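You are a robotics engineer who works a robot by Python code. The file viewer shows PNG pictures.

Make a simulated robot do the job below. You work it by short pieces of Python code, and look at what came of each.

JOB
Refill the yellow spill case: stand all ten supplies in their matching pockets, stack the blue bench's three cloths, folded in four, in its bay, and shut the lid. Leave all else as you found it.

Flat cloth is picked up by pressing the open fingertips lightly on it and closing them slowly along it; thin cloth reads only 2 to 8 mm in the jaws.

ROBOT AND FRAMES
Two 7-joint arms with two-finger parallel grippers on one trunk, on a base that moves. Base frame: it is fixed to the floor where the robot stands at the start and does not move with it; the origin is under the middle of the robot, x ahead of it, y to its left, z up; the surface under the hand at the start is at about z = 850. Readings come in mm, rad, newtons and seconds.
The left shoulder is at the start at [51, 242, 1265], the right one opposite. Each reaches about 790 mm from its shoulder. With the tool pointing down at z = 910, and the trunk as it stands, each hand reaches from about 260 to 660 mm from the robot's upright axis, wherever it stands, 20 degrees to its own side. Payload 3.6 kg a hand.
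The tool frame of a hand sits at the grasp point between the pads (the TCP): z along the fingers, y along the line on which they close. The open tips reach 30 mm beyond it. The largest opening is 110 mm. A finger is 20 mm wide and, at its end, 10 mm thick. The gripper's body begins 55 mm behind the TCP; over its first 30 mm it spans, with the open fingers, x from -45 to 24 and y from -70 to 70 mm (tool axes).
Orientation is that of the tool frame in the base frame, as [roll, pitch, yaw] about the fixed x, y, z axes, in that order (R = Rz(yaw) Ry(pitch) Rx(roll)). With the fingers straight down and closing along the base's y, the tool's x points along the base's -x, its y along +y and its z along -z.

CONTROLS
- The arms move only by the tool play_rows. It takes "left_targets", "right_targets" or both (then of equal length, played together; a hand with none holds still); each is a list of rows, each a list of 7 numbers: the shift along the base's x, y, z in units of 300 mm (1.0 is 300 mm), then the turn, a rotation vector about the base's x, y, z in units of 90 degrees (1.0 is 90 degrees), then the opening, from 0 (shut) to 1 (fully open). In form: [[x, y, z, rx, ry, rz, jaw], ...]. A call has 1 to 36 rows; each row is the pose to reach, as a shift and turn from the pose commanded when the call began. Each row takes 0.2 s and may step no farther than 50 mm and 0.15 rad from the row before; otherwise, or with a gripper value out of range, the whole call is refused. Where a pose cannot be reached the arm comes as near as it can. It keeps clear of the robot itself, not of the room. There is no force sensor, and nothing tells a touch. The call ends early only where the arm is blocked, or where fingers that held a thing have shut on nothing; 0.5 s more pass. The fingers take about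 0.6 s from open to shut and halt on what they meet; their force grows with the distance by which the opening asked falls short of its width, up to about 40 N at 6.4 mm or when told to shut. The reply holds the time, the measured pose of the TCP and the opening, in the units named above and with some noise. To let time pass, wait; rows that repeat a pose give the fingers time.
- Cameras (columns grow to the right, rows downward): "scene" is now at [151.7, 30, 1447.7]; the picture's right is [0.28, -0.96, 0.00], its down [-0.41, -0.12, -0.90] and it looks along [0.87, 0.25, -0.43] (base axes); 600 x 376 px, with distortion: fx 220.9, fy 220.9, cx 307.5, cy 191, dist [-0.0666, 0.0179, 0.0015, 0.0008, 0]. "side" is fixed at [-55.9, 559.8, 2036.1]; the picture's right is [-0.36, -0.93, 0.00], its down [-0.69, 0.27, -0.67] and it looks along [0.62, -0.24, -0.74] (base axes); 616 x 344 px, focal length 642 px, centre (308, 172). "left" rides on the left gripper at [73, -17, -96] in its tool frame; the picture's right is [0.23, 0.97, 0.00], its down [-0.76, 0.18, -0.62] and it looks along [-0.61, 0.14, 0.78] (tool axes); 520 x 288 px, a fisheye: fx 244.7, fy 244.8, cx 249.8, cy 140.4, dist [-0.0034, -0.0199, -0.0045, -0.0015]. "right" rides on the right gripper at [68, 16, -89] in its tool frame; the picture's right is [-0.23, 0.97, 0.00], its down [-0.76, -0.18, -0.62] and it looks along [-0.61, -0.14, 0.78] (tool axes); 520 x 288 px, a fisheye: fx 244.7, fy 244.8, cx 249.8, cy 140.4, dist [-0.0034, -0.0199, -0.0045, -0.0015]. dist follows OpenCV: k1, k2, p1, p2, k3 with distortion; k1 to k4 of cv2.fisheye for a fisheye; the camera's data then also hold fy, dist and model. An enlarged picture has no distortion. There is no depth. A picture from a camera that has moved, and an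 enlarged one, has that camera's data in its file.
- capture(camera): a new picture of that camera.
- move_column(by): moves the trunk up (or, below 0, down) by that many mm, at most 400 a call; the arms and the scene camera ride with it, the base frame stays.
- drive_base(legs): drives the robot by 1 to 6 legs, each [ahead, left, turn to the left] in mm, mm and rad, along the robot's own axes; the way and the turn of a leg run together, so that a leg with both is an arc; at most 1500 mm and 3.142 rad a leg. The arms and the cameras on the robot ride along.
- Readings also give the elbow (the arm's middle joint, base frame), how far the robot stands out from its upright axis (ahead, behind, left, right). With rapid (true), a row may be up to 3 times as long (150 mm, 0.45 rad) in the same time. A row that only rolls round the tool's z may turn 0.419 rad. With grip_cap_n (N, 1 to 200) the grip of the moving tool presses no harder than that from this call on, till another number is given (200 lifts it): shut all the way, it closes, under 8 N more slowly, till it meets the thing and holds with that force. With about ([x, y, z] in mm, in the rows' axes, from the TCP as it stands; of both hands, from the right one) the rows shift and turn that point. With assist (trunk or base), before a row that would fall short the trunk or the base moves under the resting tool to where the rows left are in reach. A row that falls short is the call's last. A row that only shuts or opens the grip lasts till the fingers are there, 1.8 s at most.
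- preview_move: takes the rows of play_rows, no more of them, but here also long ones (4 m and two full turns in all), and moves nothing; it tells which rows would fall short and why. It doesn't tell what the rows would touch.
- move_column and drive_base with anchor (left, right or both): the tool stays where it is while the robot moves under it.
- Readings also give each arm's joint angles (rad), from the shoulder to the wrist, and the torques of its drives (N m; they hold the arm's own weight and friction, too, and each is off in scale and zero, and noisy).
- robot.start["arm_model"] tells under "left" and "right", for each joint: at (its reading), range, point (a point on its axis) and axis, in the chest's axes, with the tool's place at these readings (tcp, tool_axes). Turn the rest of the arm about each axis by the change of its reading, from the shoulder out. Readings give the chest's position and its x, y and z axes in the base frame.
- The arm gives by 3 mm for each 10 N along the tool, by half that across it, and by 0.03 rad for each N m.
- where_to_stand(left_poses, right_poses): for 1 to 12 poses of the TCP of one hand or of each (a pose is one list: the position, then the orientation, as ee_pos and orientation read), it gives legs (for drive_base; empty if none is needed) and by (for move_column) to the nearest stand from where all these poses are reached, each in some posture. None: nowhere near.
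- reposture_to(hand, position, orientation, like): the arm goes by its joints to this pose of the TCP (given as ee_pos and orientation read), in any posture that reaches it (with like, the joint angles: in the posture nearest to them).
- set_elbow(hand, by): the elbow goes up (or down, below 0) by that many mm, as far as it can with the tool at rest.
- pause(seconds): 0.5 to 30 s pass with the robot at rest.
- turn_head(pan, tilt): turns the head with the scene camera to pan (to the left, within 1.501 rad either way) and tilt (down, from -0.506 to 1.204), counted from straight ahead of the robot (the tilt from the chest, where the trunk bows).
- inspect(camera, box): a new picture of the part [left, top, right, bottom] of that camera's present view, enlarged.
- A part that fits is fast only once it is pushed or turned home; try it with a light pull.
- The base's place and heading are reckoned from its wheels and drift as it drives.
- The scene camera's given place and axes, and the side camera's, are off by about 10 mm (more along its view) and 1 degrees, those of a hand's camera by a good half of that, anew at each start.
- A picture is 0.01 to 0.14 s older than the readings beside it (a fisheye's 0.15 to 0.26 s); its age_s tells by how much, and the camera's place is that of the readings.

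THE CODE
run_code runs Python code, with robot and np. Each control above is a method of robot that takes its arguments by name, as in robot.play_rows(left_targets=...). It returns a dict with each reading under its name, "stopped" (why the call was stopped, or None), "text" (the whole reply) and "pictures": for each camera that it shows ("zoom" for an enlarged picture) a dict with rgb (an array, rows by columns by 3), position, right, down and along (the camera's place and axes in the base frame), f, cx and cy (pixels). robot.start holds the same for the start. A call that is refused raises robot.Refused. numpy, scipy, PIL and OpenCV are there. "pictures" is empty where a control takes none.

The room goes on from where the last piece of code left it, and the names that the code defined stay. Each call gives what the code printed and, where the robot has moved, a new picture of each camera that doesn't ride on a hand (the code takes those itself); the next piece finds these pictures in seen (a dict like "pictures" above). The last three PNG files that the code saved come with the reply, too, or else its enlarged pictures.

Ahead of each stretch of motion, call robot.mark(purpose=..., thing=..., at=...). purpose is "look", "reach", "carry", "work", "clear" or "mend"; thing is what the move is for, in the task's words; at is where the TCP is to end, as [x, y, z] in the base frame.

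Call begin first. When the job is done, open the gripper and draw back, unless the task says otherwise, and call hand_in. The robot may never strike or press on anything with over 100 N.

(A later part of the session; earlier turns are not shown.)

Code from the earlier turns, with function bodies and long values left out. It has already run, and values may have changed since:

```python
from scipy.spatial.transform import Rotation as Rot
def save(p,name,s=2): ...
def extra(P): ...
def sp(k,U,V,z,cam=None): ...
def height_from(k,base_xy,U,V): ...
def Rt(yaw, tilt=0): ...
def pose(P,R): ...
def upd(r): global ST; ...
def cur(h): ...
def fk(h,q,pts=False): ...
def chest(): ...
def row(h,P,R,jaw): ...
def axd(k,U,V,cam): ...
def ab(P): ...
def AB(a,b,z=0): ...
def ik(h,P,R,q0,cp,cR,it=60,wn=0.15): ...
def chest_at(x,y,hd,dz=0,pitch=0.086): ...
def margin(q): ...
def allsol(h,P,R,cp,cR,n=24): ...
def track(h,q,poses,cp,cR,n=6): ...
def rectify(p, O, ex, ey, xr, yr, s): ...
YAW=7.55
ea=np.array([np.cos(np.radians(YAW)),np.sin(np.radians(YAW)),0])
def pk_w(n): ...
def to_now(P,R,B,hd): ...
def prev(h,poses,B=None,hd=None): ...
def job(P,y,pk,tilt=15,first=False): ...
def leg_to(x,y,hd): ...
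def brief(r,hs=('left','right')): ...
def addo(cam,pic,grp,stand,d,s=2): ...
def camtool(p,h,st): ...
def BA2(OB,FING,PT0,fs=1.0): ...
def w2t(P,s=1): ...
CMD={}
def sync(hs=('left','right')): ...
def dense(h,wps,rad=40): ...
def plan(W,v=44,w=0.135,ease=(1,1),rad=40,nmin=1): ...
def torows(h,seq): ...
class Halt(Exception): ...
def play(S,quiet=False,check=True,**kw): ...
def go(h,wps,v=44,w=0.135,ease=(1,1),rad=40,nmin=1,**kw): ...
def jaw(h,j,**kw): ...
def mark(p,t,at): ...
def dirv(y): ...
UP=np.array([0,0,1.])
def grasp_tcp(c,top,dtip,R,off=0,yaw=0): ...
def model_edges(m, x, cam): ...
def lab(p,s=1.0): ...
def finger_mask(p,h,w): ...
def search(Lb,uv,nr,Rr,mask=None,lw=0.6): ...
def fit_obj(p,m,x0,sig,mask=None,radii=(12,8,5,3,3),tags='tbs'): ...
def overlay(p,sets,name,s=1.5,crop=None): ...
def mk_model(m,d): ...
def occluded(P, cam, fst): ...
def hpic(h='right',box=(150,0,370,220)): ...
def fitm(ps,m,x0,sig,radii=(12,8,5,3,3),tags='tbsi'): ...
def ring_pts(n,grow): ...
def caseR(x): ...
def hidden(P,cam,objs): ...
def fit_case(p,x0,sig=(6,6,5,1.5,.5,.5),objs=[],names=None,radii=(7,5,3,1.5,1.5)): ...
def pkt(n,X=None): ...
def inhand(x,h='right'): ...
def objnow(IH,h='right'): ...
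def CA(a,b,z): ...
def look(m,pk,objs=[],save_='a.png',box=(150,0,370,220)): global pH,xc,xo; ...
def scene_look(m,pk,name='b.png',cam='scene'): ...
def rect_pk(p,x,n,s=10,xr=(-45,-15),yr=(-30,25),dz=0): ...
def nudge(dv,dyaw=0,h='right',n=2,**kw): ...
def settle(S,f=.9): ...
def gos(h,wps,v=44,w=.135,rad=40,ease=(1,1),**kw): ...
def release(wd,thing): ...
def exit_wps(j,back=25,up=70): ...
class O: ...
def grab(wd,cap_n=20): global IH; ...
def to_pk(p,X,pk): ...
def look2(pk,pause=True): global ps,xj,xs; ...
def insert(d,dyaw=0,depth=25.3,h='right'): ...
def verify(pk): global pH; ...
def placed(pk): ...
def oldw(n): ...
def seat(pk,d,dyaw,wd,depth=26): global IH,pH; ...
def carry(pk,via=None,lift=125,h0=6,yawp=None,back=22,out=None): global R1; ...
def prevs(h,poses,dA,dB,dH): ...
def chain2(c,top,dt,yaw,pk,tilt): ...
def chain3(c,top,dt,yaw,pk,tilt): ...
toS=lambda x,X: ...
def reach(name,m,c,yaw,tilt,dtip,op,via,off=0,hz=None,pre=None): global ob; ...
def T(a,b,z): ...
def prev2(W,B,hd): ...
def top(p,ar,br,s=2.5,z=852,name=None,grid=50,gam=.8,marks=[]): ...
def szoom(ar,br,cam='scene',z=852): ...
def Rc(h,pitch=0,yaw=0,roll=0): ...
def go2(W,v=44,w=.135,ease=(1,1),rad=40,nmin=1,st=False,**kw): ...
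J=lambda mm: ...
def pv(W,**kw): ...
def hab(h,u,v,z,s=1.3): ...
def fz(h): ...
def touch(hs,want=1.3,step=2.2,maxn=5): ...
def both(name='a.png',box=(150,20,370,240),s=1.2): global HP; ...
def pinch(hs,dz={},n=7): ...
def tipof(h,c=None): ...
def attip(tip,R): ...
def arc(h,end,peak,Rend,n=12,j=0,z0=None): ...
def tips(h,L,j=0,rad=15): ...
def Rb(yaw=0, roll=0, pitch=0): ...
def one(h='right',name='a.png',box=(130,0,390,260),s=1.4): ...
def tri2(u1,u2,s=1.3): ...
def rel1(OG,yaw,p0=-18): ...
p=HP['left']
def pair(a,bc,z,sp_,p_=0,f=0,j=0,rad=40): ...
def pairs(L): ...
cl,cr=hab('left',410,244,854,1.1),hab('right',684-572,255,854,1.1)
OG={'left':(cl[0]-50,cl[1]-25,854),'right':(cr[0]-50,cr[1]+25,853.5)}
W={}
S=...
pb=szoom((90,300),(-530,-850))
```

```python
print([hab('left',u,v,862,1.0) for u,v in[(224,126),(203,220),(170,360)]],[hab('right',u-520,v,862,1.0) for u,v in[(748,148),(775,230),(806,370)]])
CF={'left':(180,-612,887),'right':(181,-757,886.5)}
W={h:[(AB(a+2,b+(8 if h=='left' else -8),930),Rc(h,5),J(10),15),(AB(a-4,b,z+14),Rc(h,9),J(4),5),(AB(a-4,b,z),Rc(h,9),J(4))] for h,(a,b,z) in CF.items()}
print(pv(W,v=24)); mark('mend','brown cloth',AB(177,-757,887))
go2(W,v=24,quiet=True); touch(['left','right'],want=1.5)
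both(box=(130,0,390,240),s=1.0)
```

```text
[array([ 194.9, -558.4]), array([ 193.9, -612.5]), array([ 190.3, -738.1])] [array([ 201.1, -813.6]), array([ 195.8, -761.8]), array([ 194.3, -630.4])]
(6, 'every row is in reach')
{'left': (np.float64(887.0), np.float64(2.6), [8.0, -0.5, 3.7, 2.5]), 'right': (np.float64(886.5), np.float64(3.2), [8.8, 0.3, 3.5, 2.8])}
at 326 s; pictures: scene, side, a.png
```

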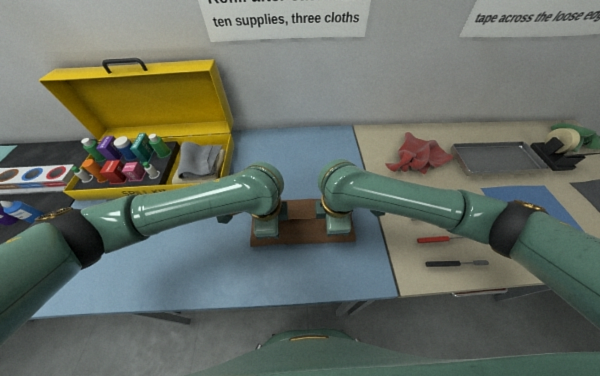

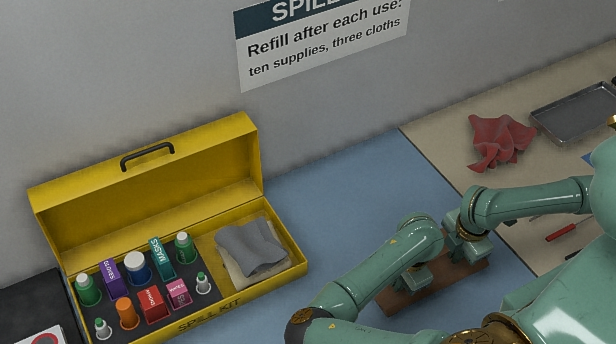

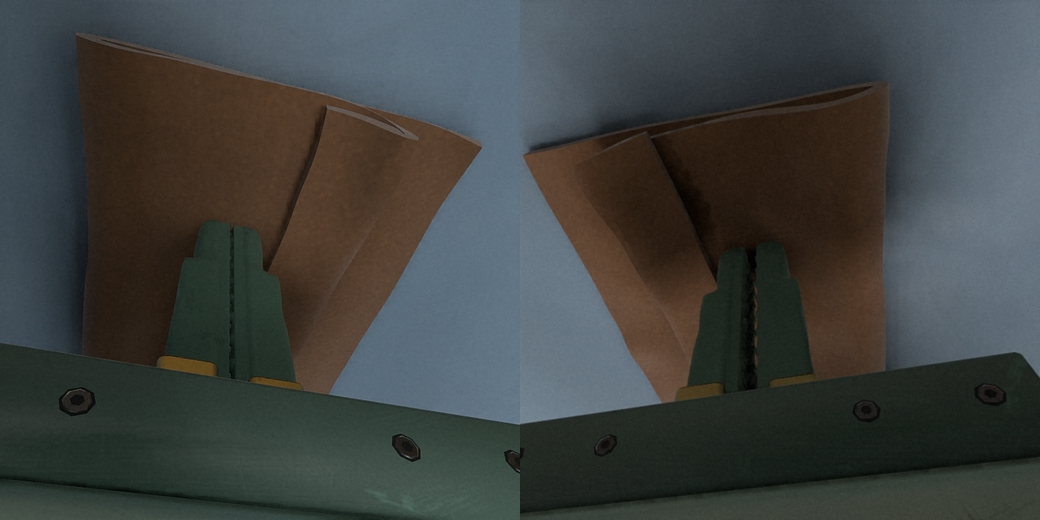

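```python
for h in ('left','right'):
    print(h, np.round(ab(tipof(h)),1), np.round(tipof(h),1), CMD[h][2])
```

```text
left [ 180.7 -612. ] [554.5 114.  857.4] 0.03636363636363636
right [ 181.7 -757. ] [574.6 -29.6 856.9] 0.03636363636363636
at 326 s; pictures: none, as the robot has not moved
```

```python
S={}
for h in ('left','right'):
    a0,b0=ab(tipof(h)); zt=858.2; L=[]
    for w,p_ in [(4,9),(13,9),(23,6.5),(34,5),(46,4.2),(58,3.7),(70,3.4),(80,3.2)]:
        R=Rc(h,p_); pr=np.radians(p_); ax=Rot.from_euler('z',YAW,degrees=True).apply([np.cos(pr),0,np.sin(pr)])
        tip=AB(a0,b0,zt)-dirv(YAW)*7+ax*(w/2+5)
        L.append((attip(tip,R),R,J(w)))
    S[h]=L
    print(h,[np.round(np.r_[ab(tipof(h,x)),tipof(h,x)[2]],1).tolist() for x in L])
mark('work','brown cloth',S['left'][-1][0])
play(S)
robot.pause(0.5)
both('a.png')
p=szoom((60,330),(-880,-480)); top(p,(60,330),(-880,-480),s=2.2,name='b.png')
```

```text
Traceback (most recent call last):
  File "code114", line 9, in <module>
    print(h,[np.round(np.r_[ab(tipof(h,x)),tipof(h,x)[2]],1).tolist() for x in L])
                               ~~~~~^^^^^
  File "code67", line 3, in tipof
    P,R=(CMD[h][0],CMD[h][1]) if c is None else c; return P+R.apply([0,0,30])
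    ^^^
ValueError: too many values to unpack (expected 2)
at 326 s; pictures: none, as the robot has not moved
```

```python
S={}
for h in ('left','right'):
    a0,b0=ab(tipof(h)); zt=858.2; L=[]
    for w,p_ in [(4,9),(13,9),(23,6.5),(34,5),(46,4.2),(58,3.7),(70,3.4),(80,3.2)]:
        R=Rc(h,p_); pr=np.radians(p_); ax=Rot.from_euler('z',YAW,degrees=True).apply([np.cos(pr),0,np.sin(pr)])
        tip=AB(a0,b0,zt)-dirv(YAW)*7+ax*(w/2+5)
        L.append((attip(tip,R),R,J(w)))
    S[h]=L
    print(h,[np.round(np.r_[ab(tipof(h,x[:2])),tipof(h,x[:2])[2]],1).tolist() for x in L])
mark('work','brown cloth',S['left'][-1][0])
play(S)
robot.pause(0.5)
both('a.png')
p=szoom((60,330),(-880,-480)); top(p,(60,330),(-880,-480),s=2.2,name='b.png')
```

```text
left [[180.6, -612.0, 859.3], [185.1, -612.0, 860.0], [190.1, -612.0, 860.1], [195.6, -612.0, 860.1], [201.6, -612.0, 860.3], [207.6, -612.0, 860.4], [213.6, -612.0, 860.6], [218.6, -612.0, 860.7]]
right [[181.6, -757.0, 859.3], [186.1, -757.0, 860.0], [191.1, -757.0, 860.1], [196.6, -757.0, 860.1], [202.6, -757.0, 860.3], [208.6, -757.0, 860.4], [214.6, -757.0, 860.6], [219.6, -757.0, 860.7]]
t=327.9 stopped=None
 left [588.7, 119.5, 892.1] [3.086, -0.004, 1.7] w=79.8 q=[1.04, 0.38, -1.35, 1.64, 1.56, -1.89, 0.24] elb=[418.0, 358.0, 1097.0]
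 right [609.0, -23.5, 892.4] [-3.086, 0.003, -1.435] w=79.8 q=[0.97, 0.35, -1.25, 1.62, 1.53, -1.96, 0.2] elb=[489.0, -294.0, 1081.0]
Traceback (most recent call last):
  File "code115", line 12, in <module>
    robot.pause(0.5)
    ~~~~~~~~~~~^^^^^
TypeError: Robot.__getattr__.<locals>.call() takes 0 positional arguments but 1 was given
at 328 s; pictures: scene, side
```

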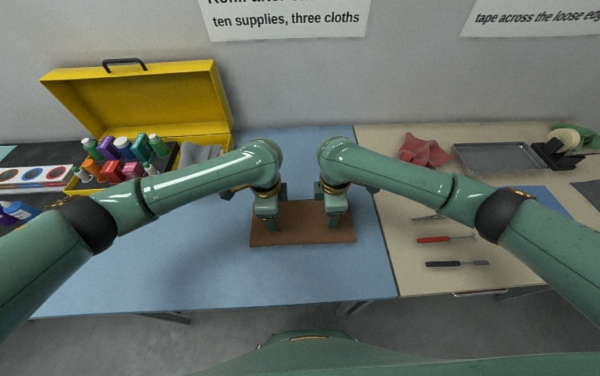

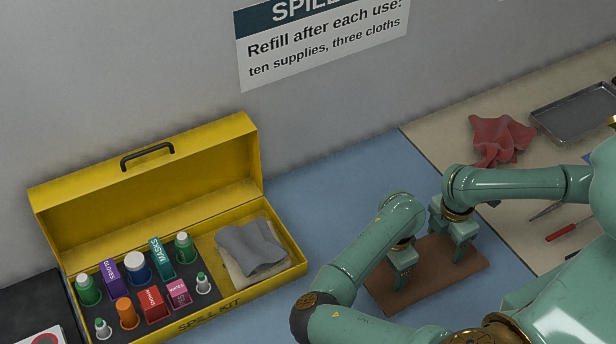

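```python
both('a.png')
p=szoom((60,330),(-880,-480)); top(p,(60,330),(-880,-480),s=2.2,name='b.png')
p=szoom((60,330),(-880,-480),'side'); save(p,'c.png',1)
```

```text
at 328 s; pictures: a.png, b.png, c.png
```

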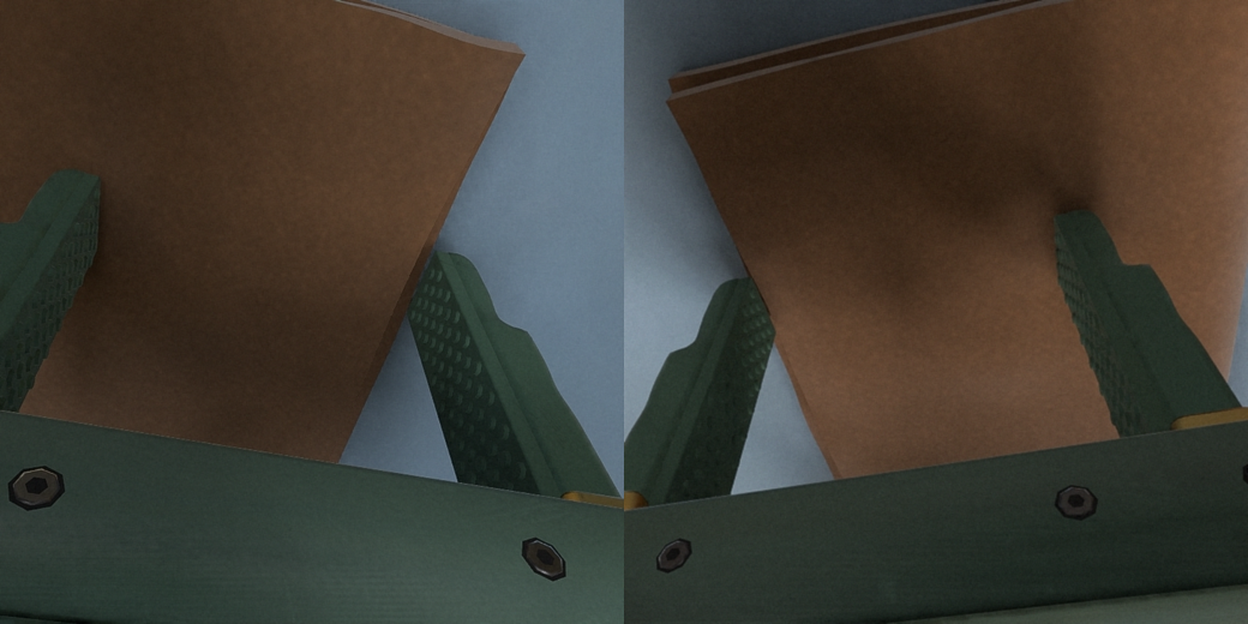

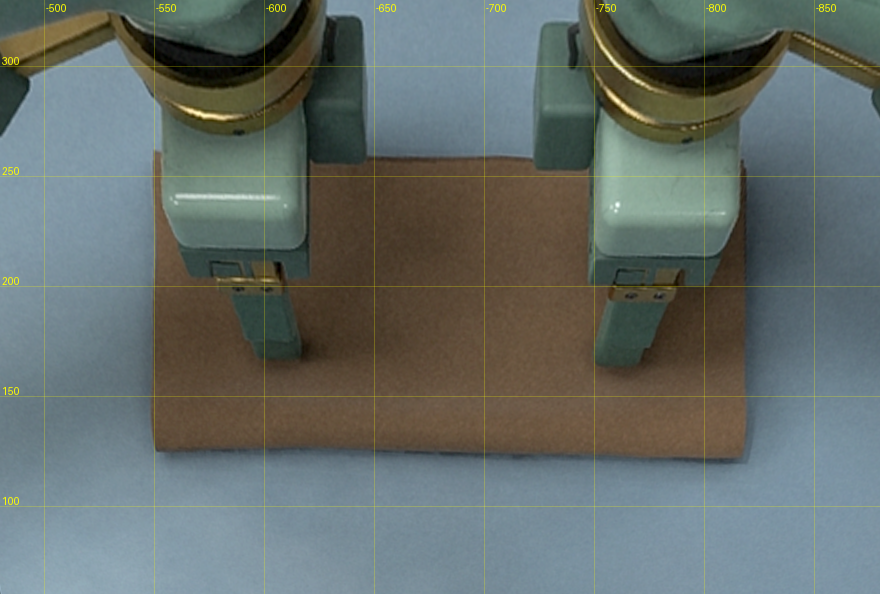

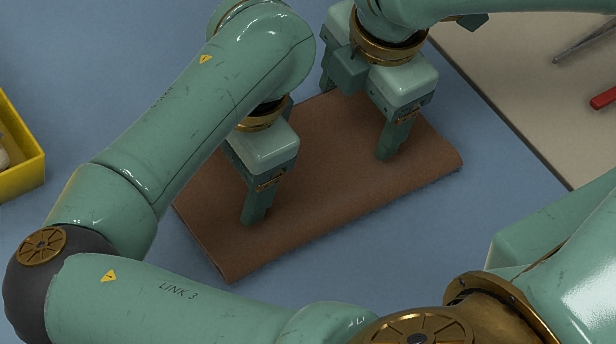

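```python
Pl,Rl,_=CMD['left']; Pr,Rr,_=CMD['right']
W={'left':[(Pl+UP*9+ea*2,Rl,J(80),6),(AB(212,-606,945),Rc('left',2,-12),J(72),25),(AB(196,-587,935),Rb(),J(54),20),(AB(194,-585,899),Rb(),J(54))],
   'right':[(Pr+UP*9+ea*2,Rr,J(80),6),(AB(210,-775,960),Rr,J(80),25),(AB(140,-900,1040),Rc('right',2,-30),J(80),40),(AB(90,-980,1060),Rc('right',2,-60),J(80))]}
print(np.round((Rb()*Rc('left').inv()).as_rotvec(degrees=True),1), np.round((Rb()*Rc('right').inv()).as_rotvec(degrees=True),1))
print(pv(W))
```

```text
[ 0.  0. 90.] [ -0.   0. -90.]
(21, 'every row is in reach')
at 328 s; pictures: scene, side
```

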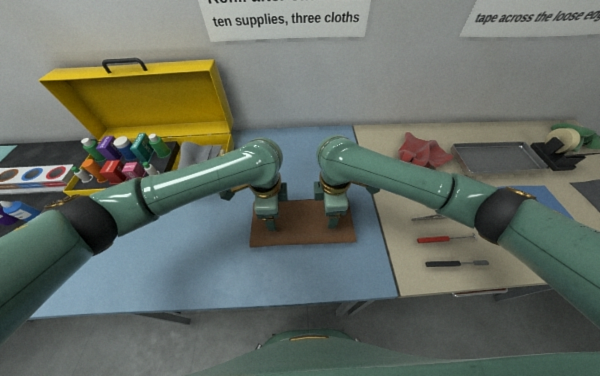

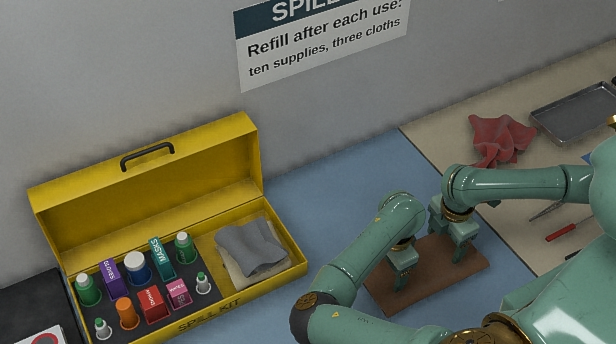

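```python
rel=[(-4,26,41,0),(-9,29,46,0),(-12,31,45,18),(-20,37,41,36),(-33,42,34,52),(-44,54,27,56),(-41,80,19,58),(-20,105,11,60)]
be=-760
L=[(AB(212,-606,945),Rc('left',2,12),J(72)),(AB(196,-587,935),Rb(),J(54)),(AB(194,-585,887),Rb(),J(54)),(attip(AB(194,-670,945),Rb(0,18)),Rb(0,18),0),(attip(AB(194,be,880),Rb(0,35)),Rb(0,35),0)]
L+=[(attip(AB(194,be+db,858+z),Rb(0,r)),Rb(0,r),J(w)) for db,z,r,w in rel]
print(robot.preview_move(left_targets=torows('left',L))['text'])
```

```text
left hand would fall short: row 4, 5, 6, 7, 8, 9, 10, 11, 12, 13 (row 4: the arm would meet the other arm; short by 45.0 mm and 0.105 rad; the last pose is in reach with the trunk moved by -150.0 mm; with assist the robot looks for a place from which the rows are in reach)
at 328 s; pictures: scene, side
```

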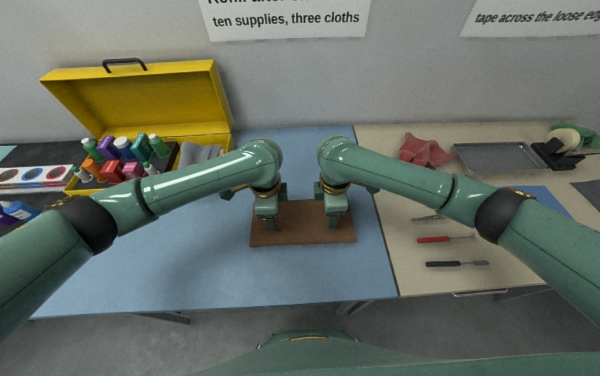

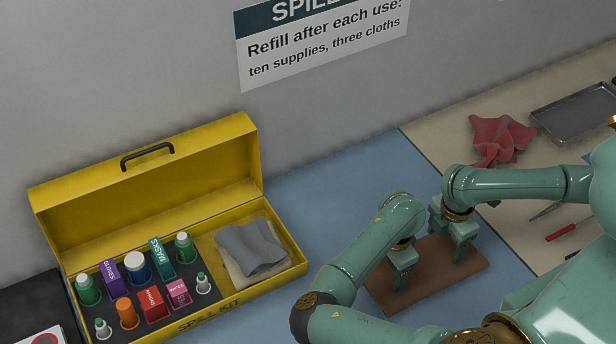

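```python
for rp in [AB(90,-1050,1080),AB(40,-1100,1080)]:
    Rrest=[(AB(210,-775,960),Rr,J(80)),(AB(140,-930,1040),Rr,J(80))]+[(rp,Rc('right',2,-30),J(80))]*(len(L)-2)
    print(robot.preview_move(left_targets=torows('left',L),right_targets=torows('right',Rrest))['text'][:400])
Lr=[(AB(212,-750,945),Rc('right',2,-12),J(72)),(AB(196,-600,945),Rb(),J(54))]+L[2:]
Lrest=[(AB(210,-560,980),Rl,J(80))]+[(AB(120,-330,1080),Rc('left',2,40),J(80))]*(len(Lr)-1)
print(robot.preview_move(left_targets=torows('left',Lrest),right_targets=torows('right',Lr))['text'][:400])
```

```text
left hand would fall short: row 5, 6, 7, 8, 9, 10, 11, 12 (row 5: joint 2 at its end (1 is at the shoulder); short by 29.0 mm and 0.07 rad; the last pose is in reach with the trunk moved by -150.0 mm; with assist the robot looks for a place from which the rows are in reach)
left hand would fall short: row 5, 6, 7, 8, 9, 10, 11, 12 (row 5: joint 2 at its end (1 is at the shoulder); short by 29.0 mm and 0.07 rad; the last pose is in reach with the trunk moved by -150.0 mm; with assist the robot looks for a place from which the rows are in reach)
every row is in reach
at 328 s; pictures: scene, side
```

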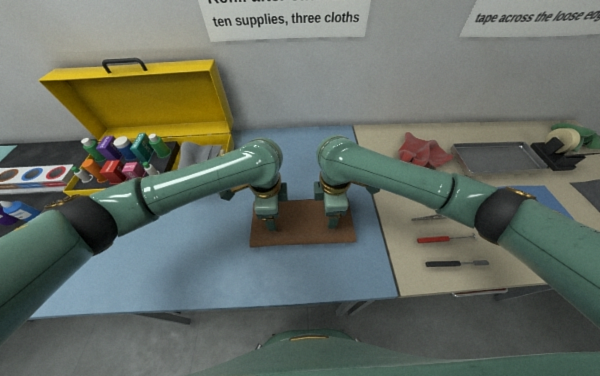

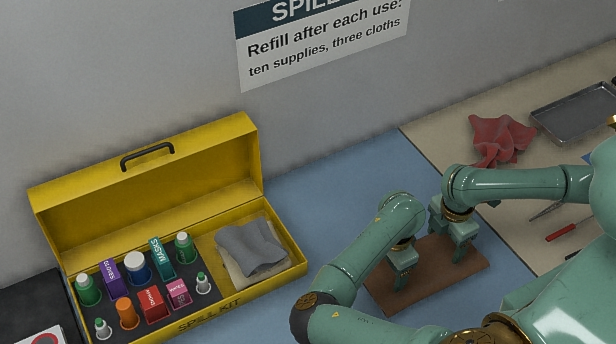

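```python
print('R corner',hab('right',44,80,854,1.2),hab('right',44,101,860,1.2),'L corner',hab('left',523,52,858,1.2))
W={'right':[(Pr+UP*9+ea*2,Rr,J(80),6),(AB(214,-750,945),Rc('right',2,-6),J(76),25),(AB(198,-590,945),Rb(),J(54),25),(AB(196,-577,902),Rb(),J(54))],
   'left':[(Pl+UP*9+ea*2,Rl,J(80),6),(AB(208,-580,960),Rc('left',2,6),J(80),25),(AB(165,-350,1030),Rc('left',1,75),J(72),25),(AB(160,-325,1035),Rb(),J(70))]}
print(pv(W))
mark('reach','brown cloth',W['right'][-1][0])
go2(W,st=True)
robot.pause(seconds=0.5)
one('right','a.png')
p=szoom((60,330),(-880,-480)); top(p,(60,330),(-880,-480),s=2.2,name='b.png')
```

```text
R corner [ 263.1 -814.1] [ 262.2 -810.9] L corner [ 260.1 -556.3]
(16, 'every row is in reach')
t=331.7 stopped=None
 right [565.1, 152.2, 902.1] [3.14, 0.0, -3.007] w=54.0 q=[1.13, -0.17, -1.45, 1.13, 1.61, -1.86, 1.86] elb=[493.0, -128.0, 1118.0]
 left [494.9, 396.9, 1035.6] [3.14, 0.0, -3.011] w=70.7 q=[1.28, 1.32, -1.28, 2.09, 2.06, -1.88, 1.37] elb=[246.0, 544.0, 1235.0]
at 332 s; pictures: scene, side, a.png, b.png
```

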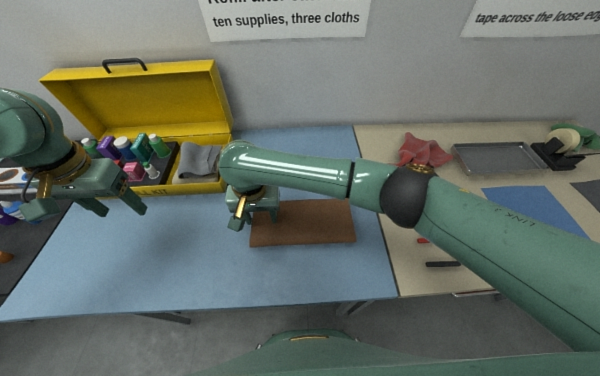

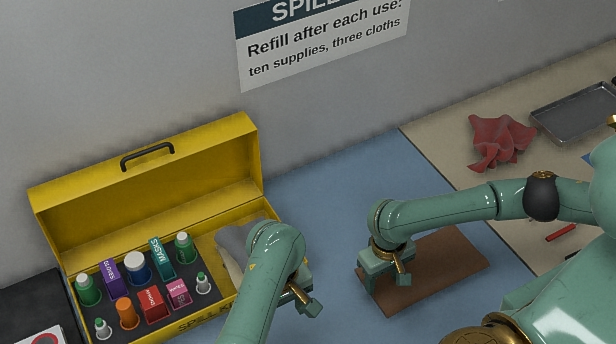

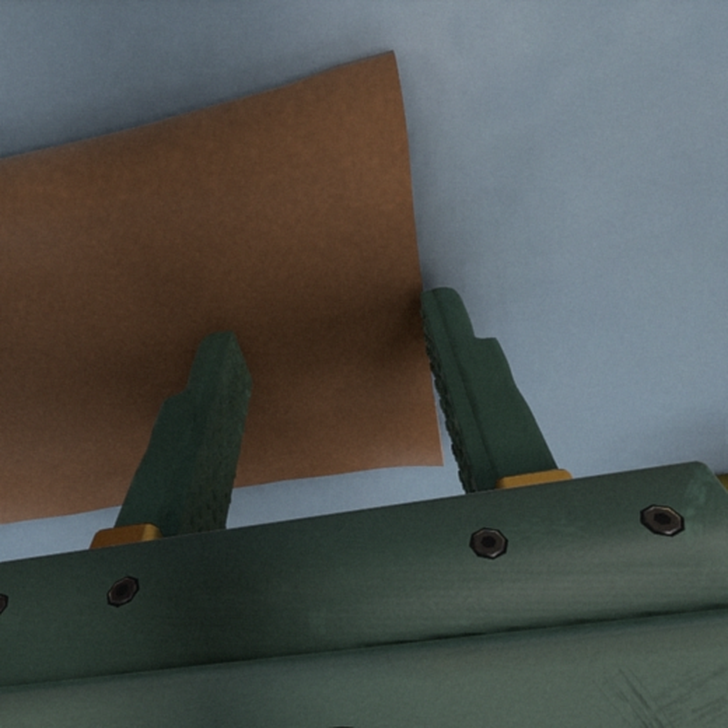

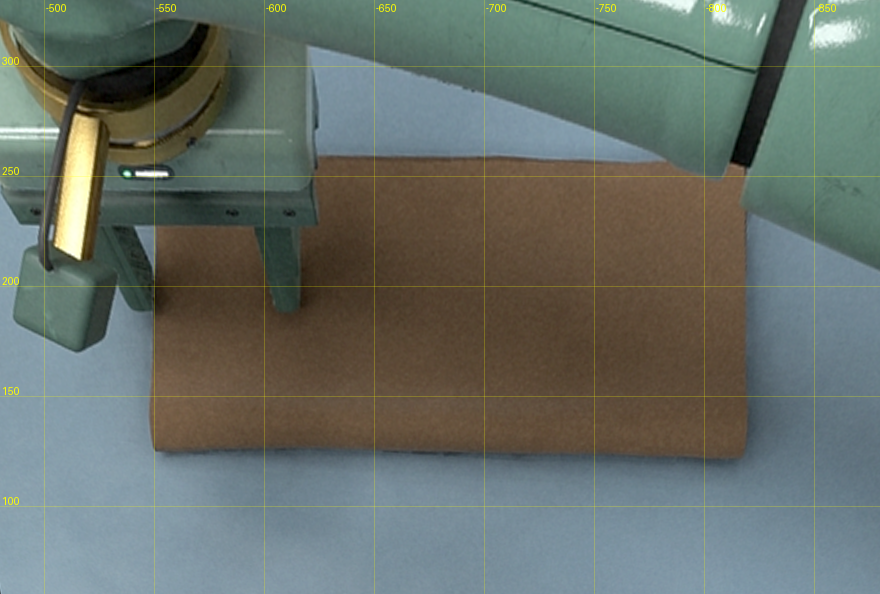

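```python
for u,v,z in [(393,51,864),(420,285,859),(442,466,857),(0,157,860),(0,522,857)]: print(np.round(hab('right',u,v,z,1.4),1))
```

```text
[ 130.2 -546.9]
[ 190.8 -547. ]
[ 270.8 -547.1]
[ 131.2 -649.1]
[ 264.7 -739.2]
at 332 s; pictures: none, as the robot has not moved
```

```python
mark('reach','brown cloth',AB(196,-579,887))
play({'right':[(AB(196,-579,893),Rb(),J(54)),(AB(196,-579,888),Rb(),J(54))]},quiet=True)
touch(['right'],want=2)
pinch(['right'],n=8)
robot.pause(seconds=0.5)
one('right','a.png')
p=szoom((60,330),(-880,-480)); top(p,(60,330),(-880,-480),s=2.2,name='b.png')
```

```text
{'right': (np.float64(888.0), np.float64(3.1), [12.2, -4.0, 3.7, 2.8])}
t=335.9 stopped=stopped in row 6 (right hand): the held thing left the tool; the commanded pose is now the measured one
 right [565.6, 151.1, 891.7] [3.14, 0.002, -3.011] w=12.5 q=[1.12, -0.18, -1.45, 1.11, 1.58, -1.83, 1.84] elb=[490.0, -127.0, 1113.0]
Traceback (most recent call last):
  File "code122", line 4, in <module>
    pinch(['right'],n=8)
    ~~~~~^^^^^^^^^^^^^^^
  File "code65", line 5, in pinch
    return play(S,check=False,grip_cap_n=200)
  File "code21", line 64, in play
    raise Halt('stopped %s err %.1f'%(r['stopped'],err))
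Halt: stopped stopped in row 6 (right hand): the held thing left the tool; the commanded pose is now the measured one err 4.4
at 336 s; pictures: scene, side
```

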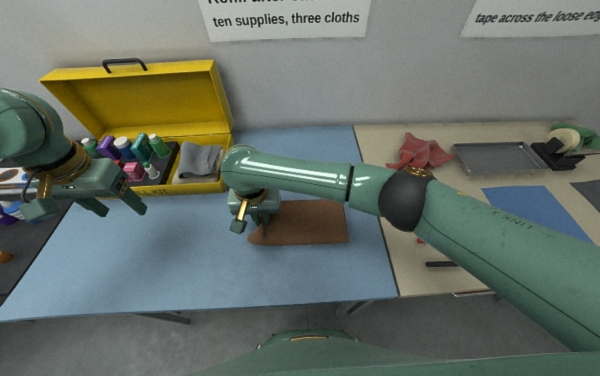

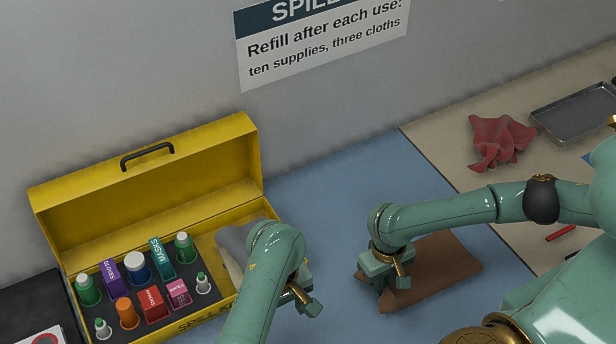

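```python
one('right','a.png')
p=szoom((60,330),(-880,-480)); top(p,(60,330),(-880,-480),s=2.2,name='b.png')
p=szoom((100,290),(-680,-500),'side'); save(p,'c.png',1.5)
print(CMD['right'][0],CMD['right'][2])
```

```text
[565.6 151.1 891.7] 0.0
at 336 s; pictures: a.png, b.png, c.png
```

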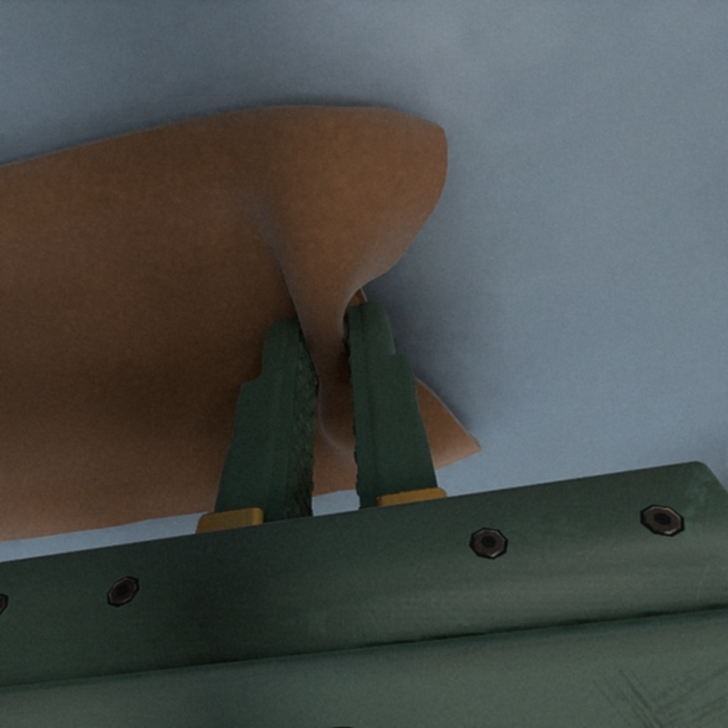

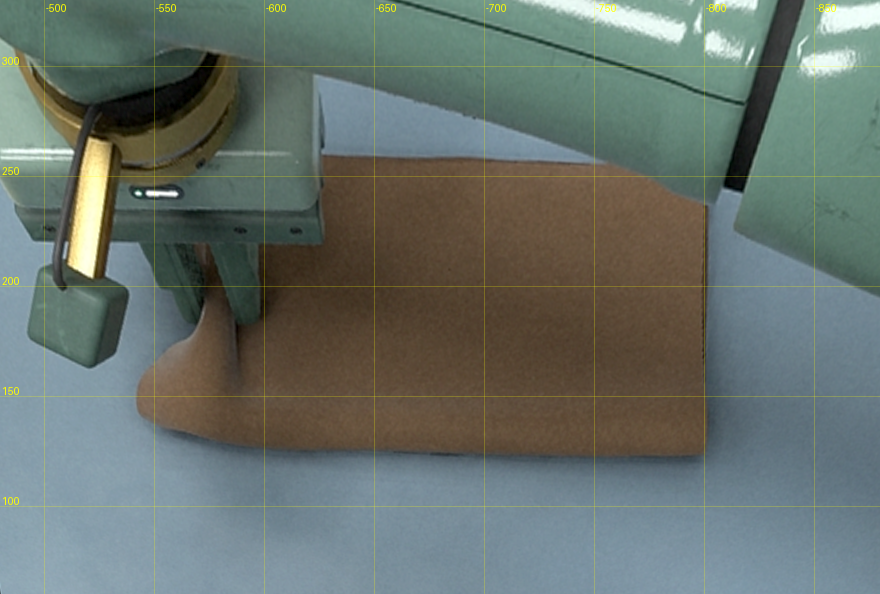

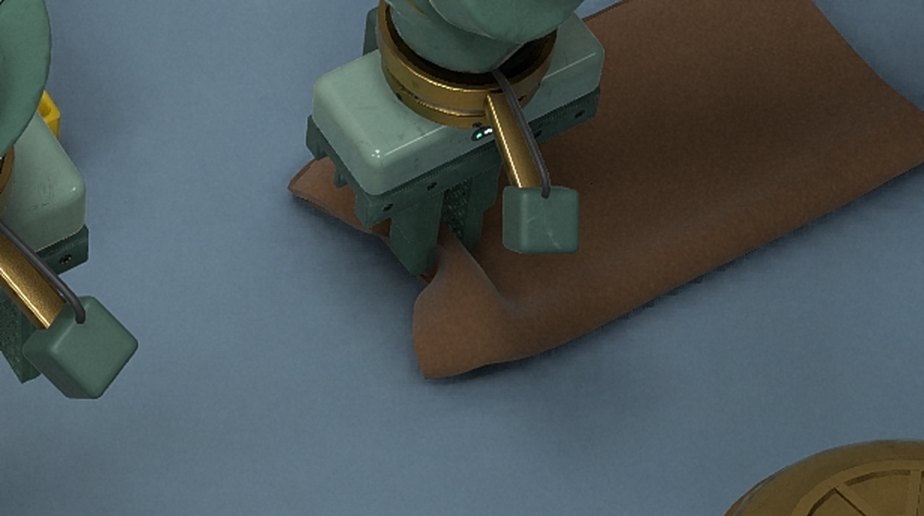

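```python
P0=AB(196,-579,889.5)
r=play({'right':[(P0,Rb(),J(7)),(P0,Rb(),0),(P0,Rb(),0)]},check=False,grip_cap_n=200)
robot.pause(seconds=0.5)
one('right','a.png')
```

```text
t=336.5 stopped=None
 right [565.2, 149.3, 891.2] [3.138, 0.003, -3.011] w=8.4 q=[1.11, -0.17, -1.45, 1.13, 1.57, -1.83, 1.84] elb=[490.0, -130.0, 1112.0]
at 337 s; pictures: scene, side, a.png
```

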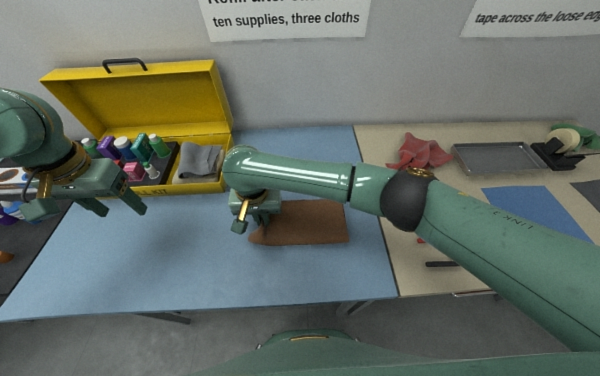

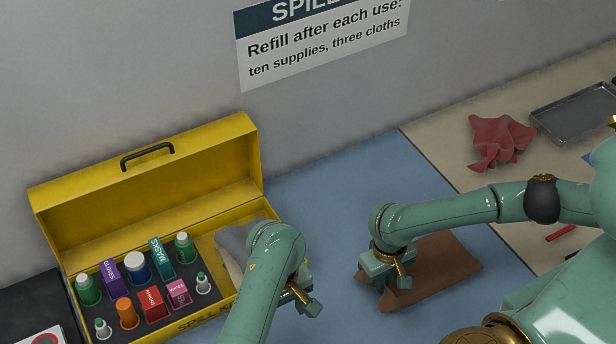

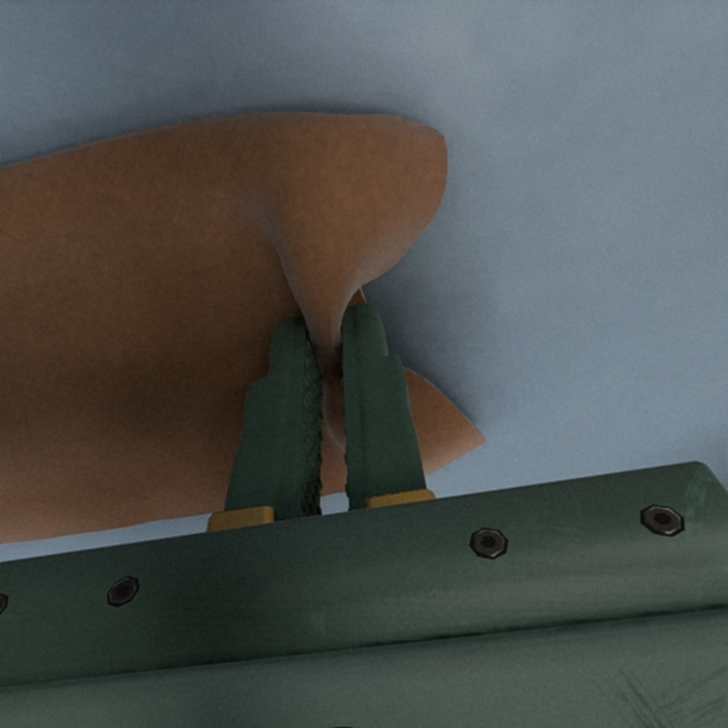

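```python
be=-733
W={'right':arc('right',AB(195.5,be,880),72,Rb(0,35))}
print(pv(W))
mark('work','brown cloth',W['right'][-1][0])
go2(W,v=32,st=True)
robot.pause(seconds=0.5)
one('right','a.png')
p=szoom((60,330),(-880,-560)); top(p,(60,330),(-880,-560),s=2.2,name='b.png')
p=szoom((80,300),(-850,-600),'side'); save(p,'c.png',1.5)
```

```text
(8, 'every row is in reach')
t=339.3 stopped=None
 right [587.0, -22.0, 904.4] [2.533, 0.002, -3.011] w=8.4 q=[0.74, 0.58, -1.01, 1.75, 1.63, -1.38, 1.24] elb=[437.0, -369.0, 1058.0]
at 340 s; pictures: scene, side, a.png, b.png, c.png
```

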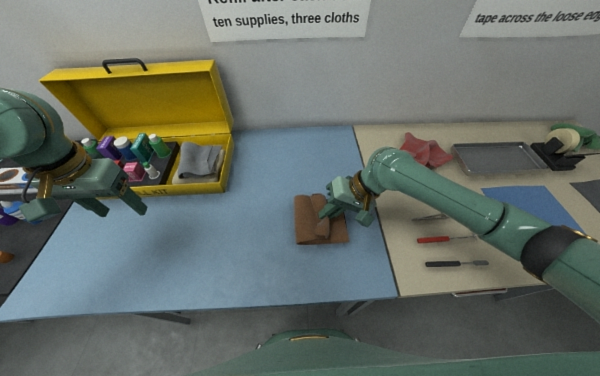

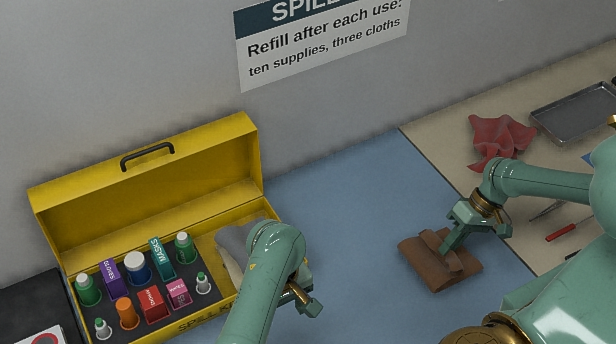

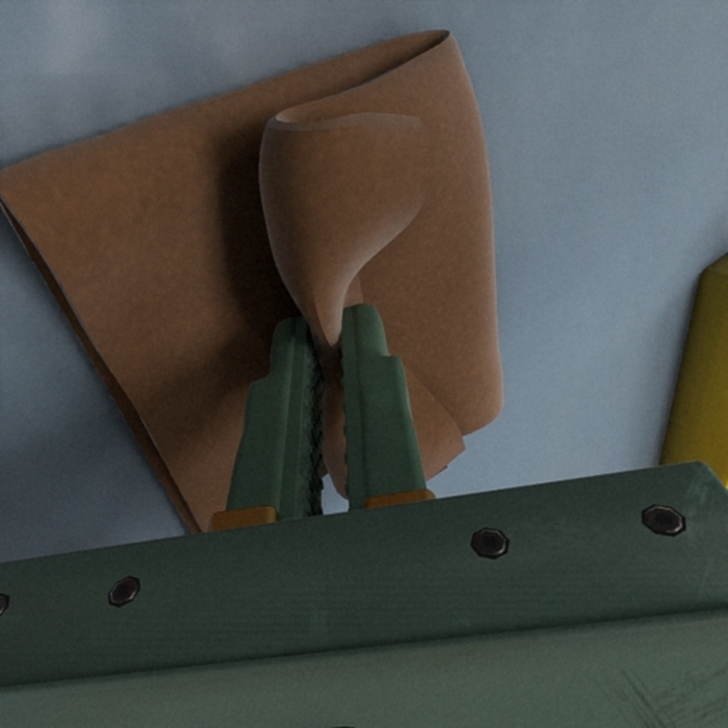

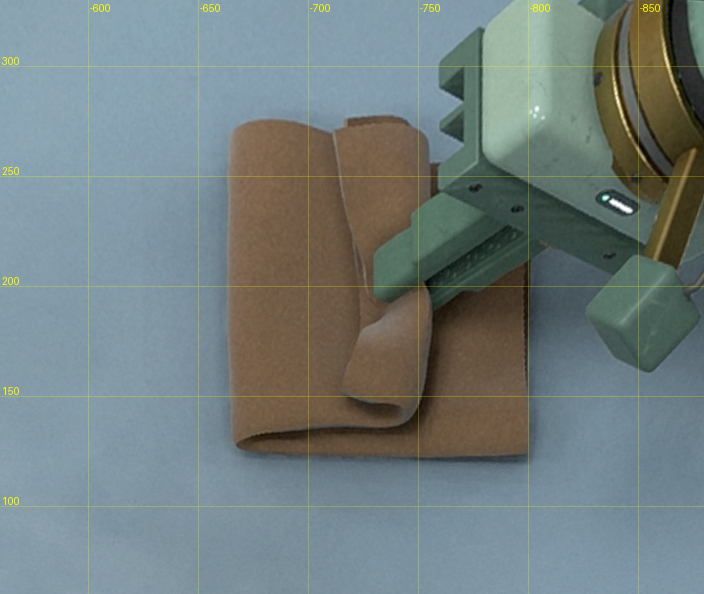

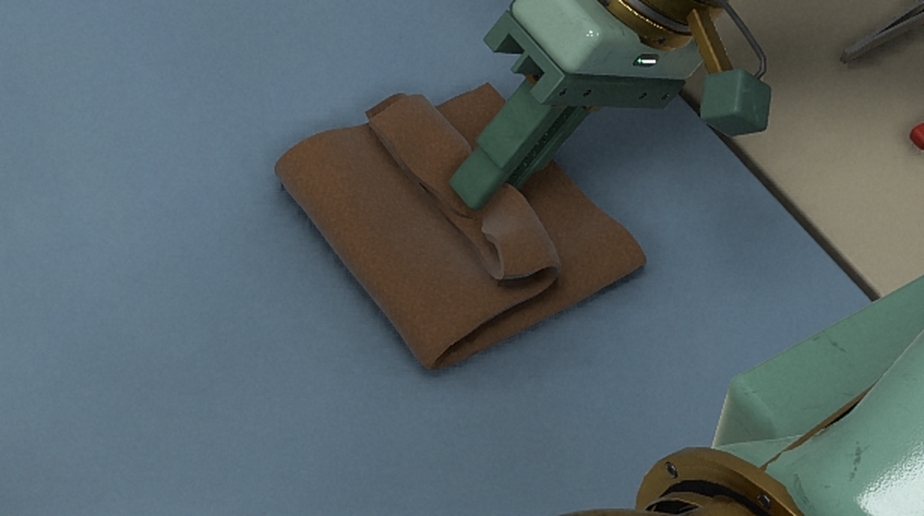

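```python
rel=[(-4,26,41,0),(-9,29,46,0),(-12,31,45,18),(-20,37,41,36),(-33,42,34,52),(-44,54,27,56),(-44,80,20,58),(-40,105,13,60),(-45,130,7,60)]
S={'right':[(attip(AB(195.5,be+db,858+z),Rb(0,r)),Rb(0,r),J(w)) for db,z,r,w in rel]}
mark('clear','brown cloth',S['right'][-1][0])
play(S)
robot.pause(seconds=0.5)
one('right','a.png')
p=szoom((60,330),(-880,-560)); top(p,(60,330),(-880,-560),s=2.2,name='b.png')
p=szoom((80,300),(-850,-600),'side'); save(p,'c.png',1.5)
```

```text
t=342.2 stopped=None
 right [591.6, -53.6, 1017.2] [3.023, 0.002, -3.013] w=60.0 q=[1.27, 0.57, -1.3, 1.91, 1.96, -1.97, 1.92] elb=[517.0, -353.0, 1169.0]
at 343 s; pictures: scene, side, a.png, b.png, c.png
```

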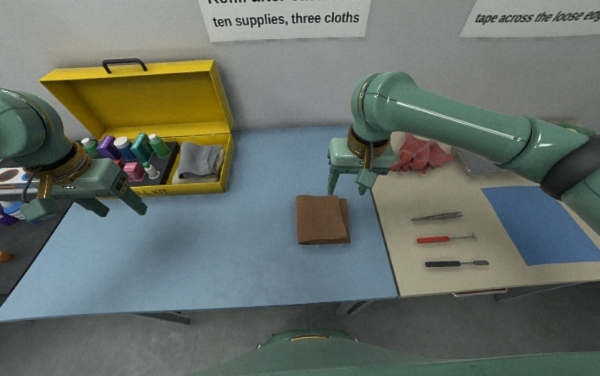

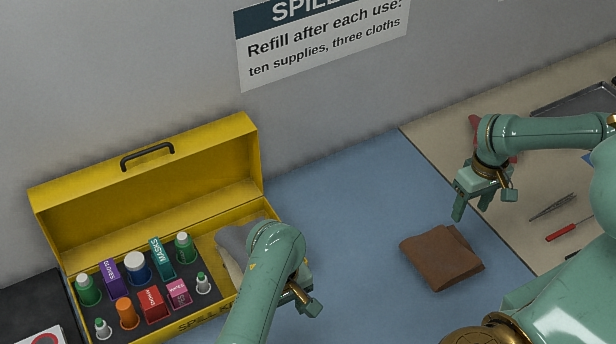

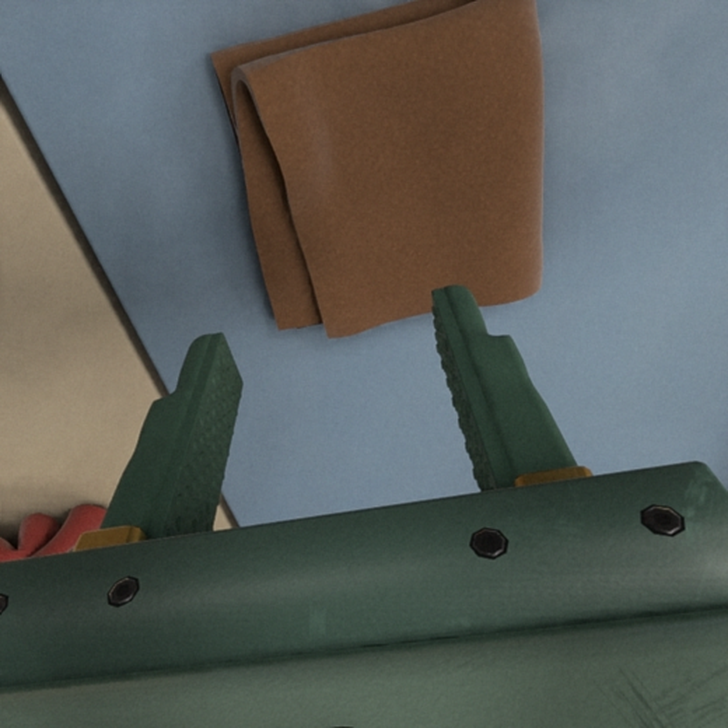

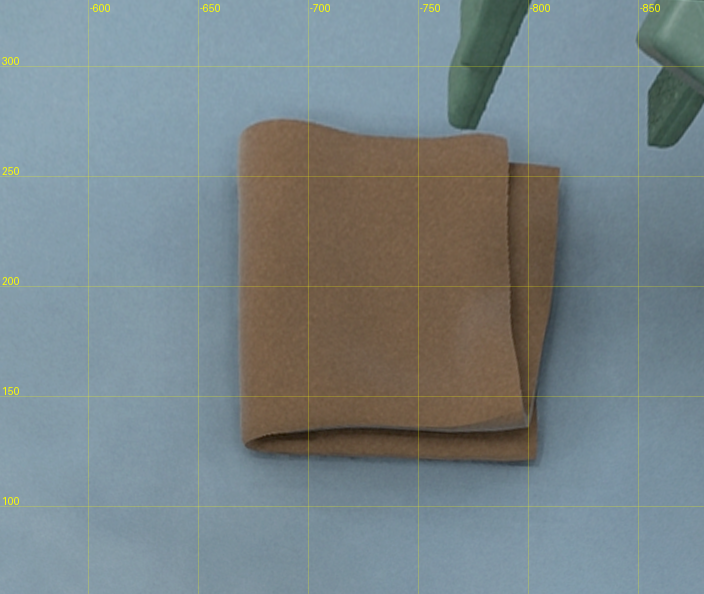

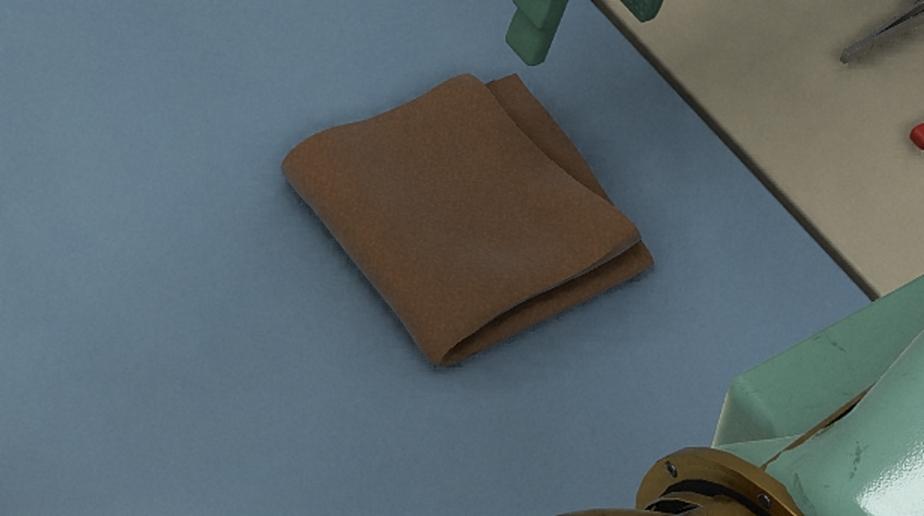

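```python
p=szoom((280,560),(-490,-240),z=875); save(p,'a.png',1.3); top(p,(280,560),(-490,-240),s=2.6,z=875,name='b.png')
```

```text
at 343 s; pictures: a.png, b.png
```

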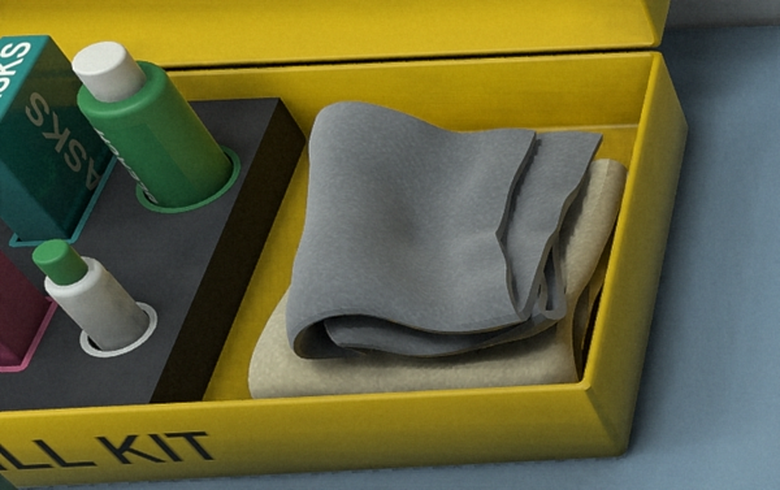

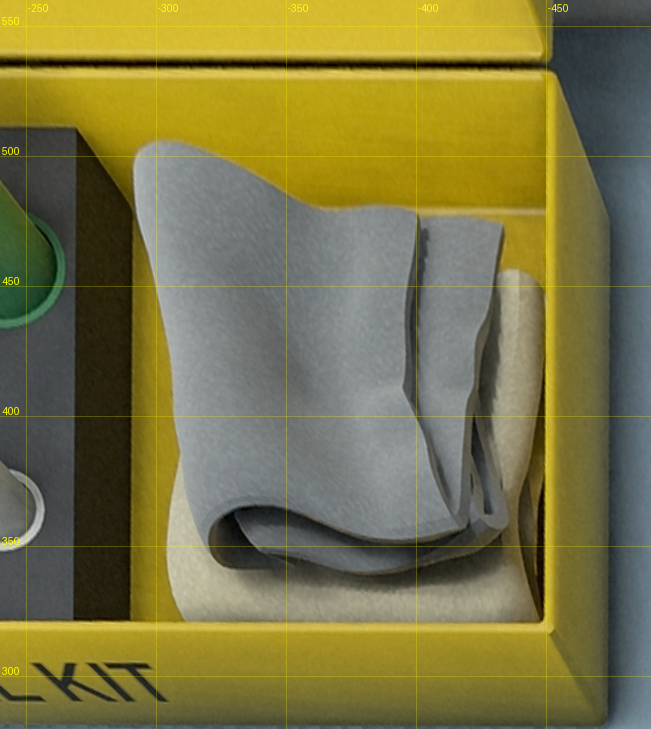

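```python
RL=lambda p=0,y=0,r=0: Rc('left',p,y,r)
rp=AB(110,-1010,1070); Rrest=Rb()
L=[(AB(170,-560,1000),RL(0,45),J(70)),(AB(173,-738,940),RL(),J(70)),(AB(173,-738,890),RL(),J(70)),(AB(185,-738,1030),RL(5),0),(attip(AB(330,-520,1010),RL(18)),RL(18),0)]
L+=[(attip(AB(388+d,-375,900+z),RL(p)),RL(p),0) for d,z,p in [(50,100,28),(45,85,28),(39,63,27),(23,37,21),(9,14,13),(0,-5,7),(-11,0,5),(-11,70,10)]]
print(robot.preview_move(left_targets=torows('left',L),right_targets=torows('right',[(rp,Rrest,J(60))]*len(L)))['text'][:500])
```

```text
every row is in reach
at 343 s; pictures: scene, side
```

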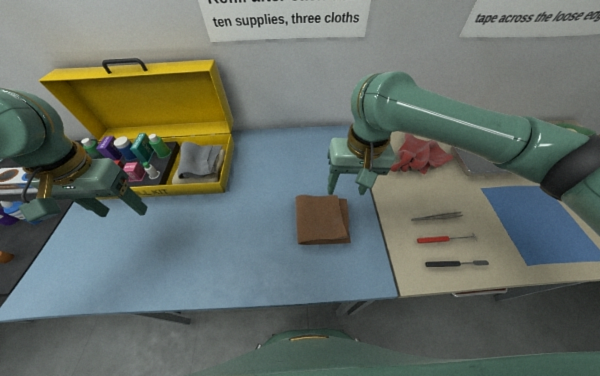

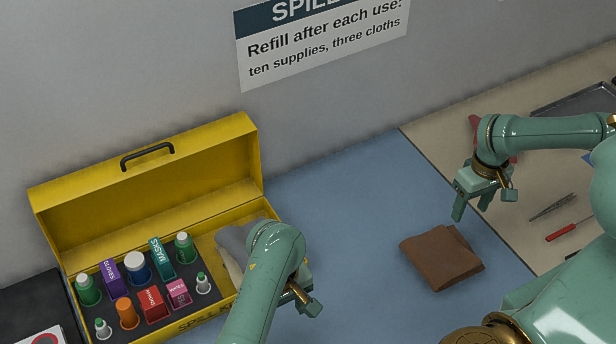

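```python
W={'left':[(AB(168,-520,1015),RL(0,45),J(70),40),(AB(173,-730,965),RL(),J(70),25),(AB(173,-738,915),RL(),J(70))],
   'right':[(AB(150,-930,1055),Rb(0,2),J(60),40),(AB(112,-1005,1069),Rb(),J(60),5),(rp,Rrest,J(60))]}
print(pv(W))
mark('reach','brown cloth',W['left'][-1][0])
go2(W,st=True)
robot.pause(seconds=0.5)
one('left','a.png')
p=szoom((60,330),(-880,-560)); top(p,(60,330),(-880,-560),s=2.2,name='b.png')
```

```text
(15, 'every row is in reach')
t=346.9 stopped=None
 left [562.7, -10.8, 915.0] [3.14, -0.002, 1.703] w=70.7 q=[1.09, 0.04, -1.41, 1.48, 1.66, -2.01, 0.48] elb=[449.0, 255.0, 1101.0]
 right [536.8, -290.4, 1068.9] [3.138, 0.0, -3.009] w=60.0 q=[1.28, 1.35, -1.19, 2.3, 2.19, -2.0, 1.58] elb=[368.0, -526.0, 1241.0]
at 347 s; pictures: scene, side, a.png, b.png
```

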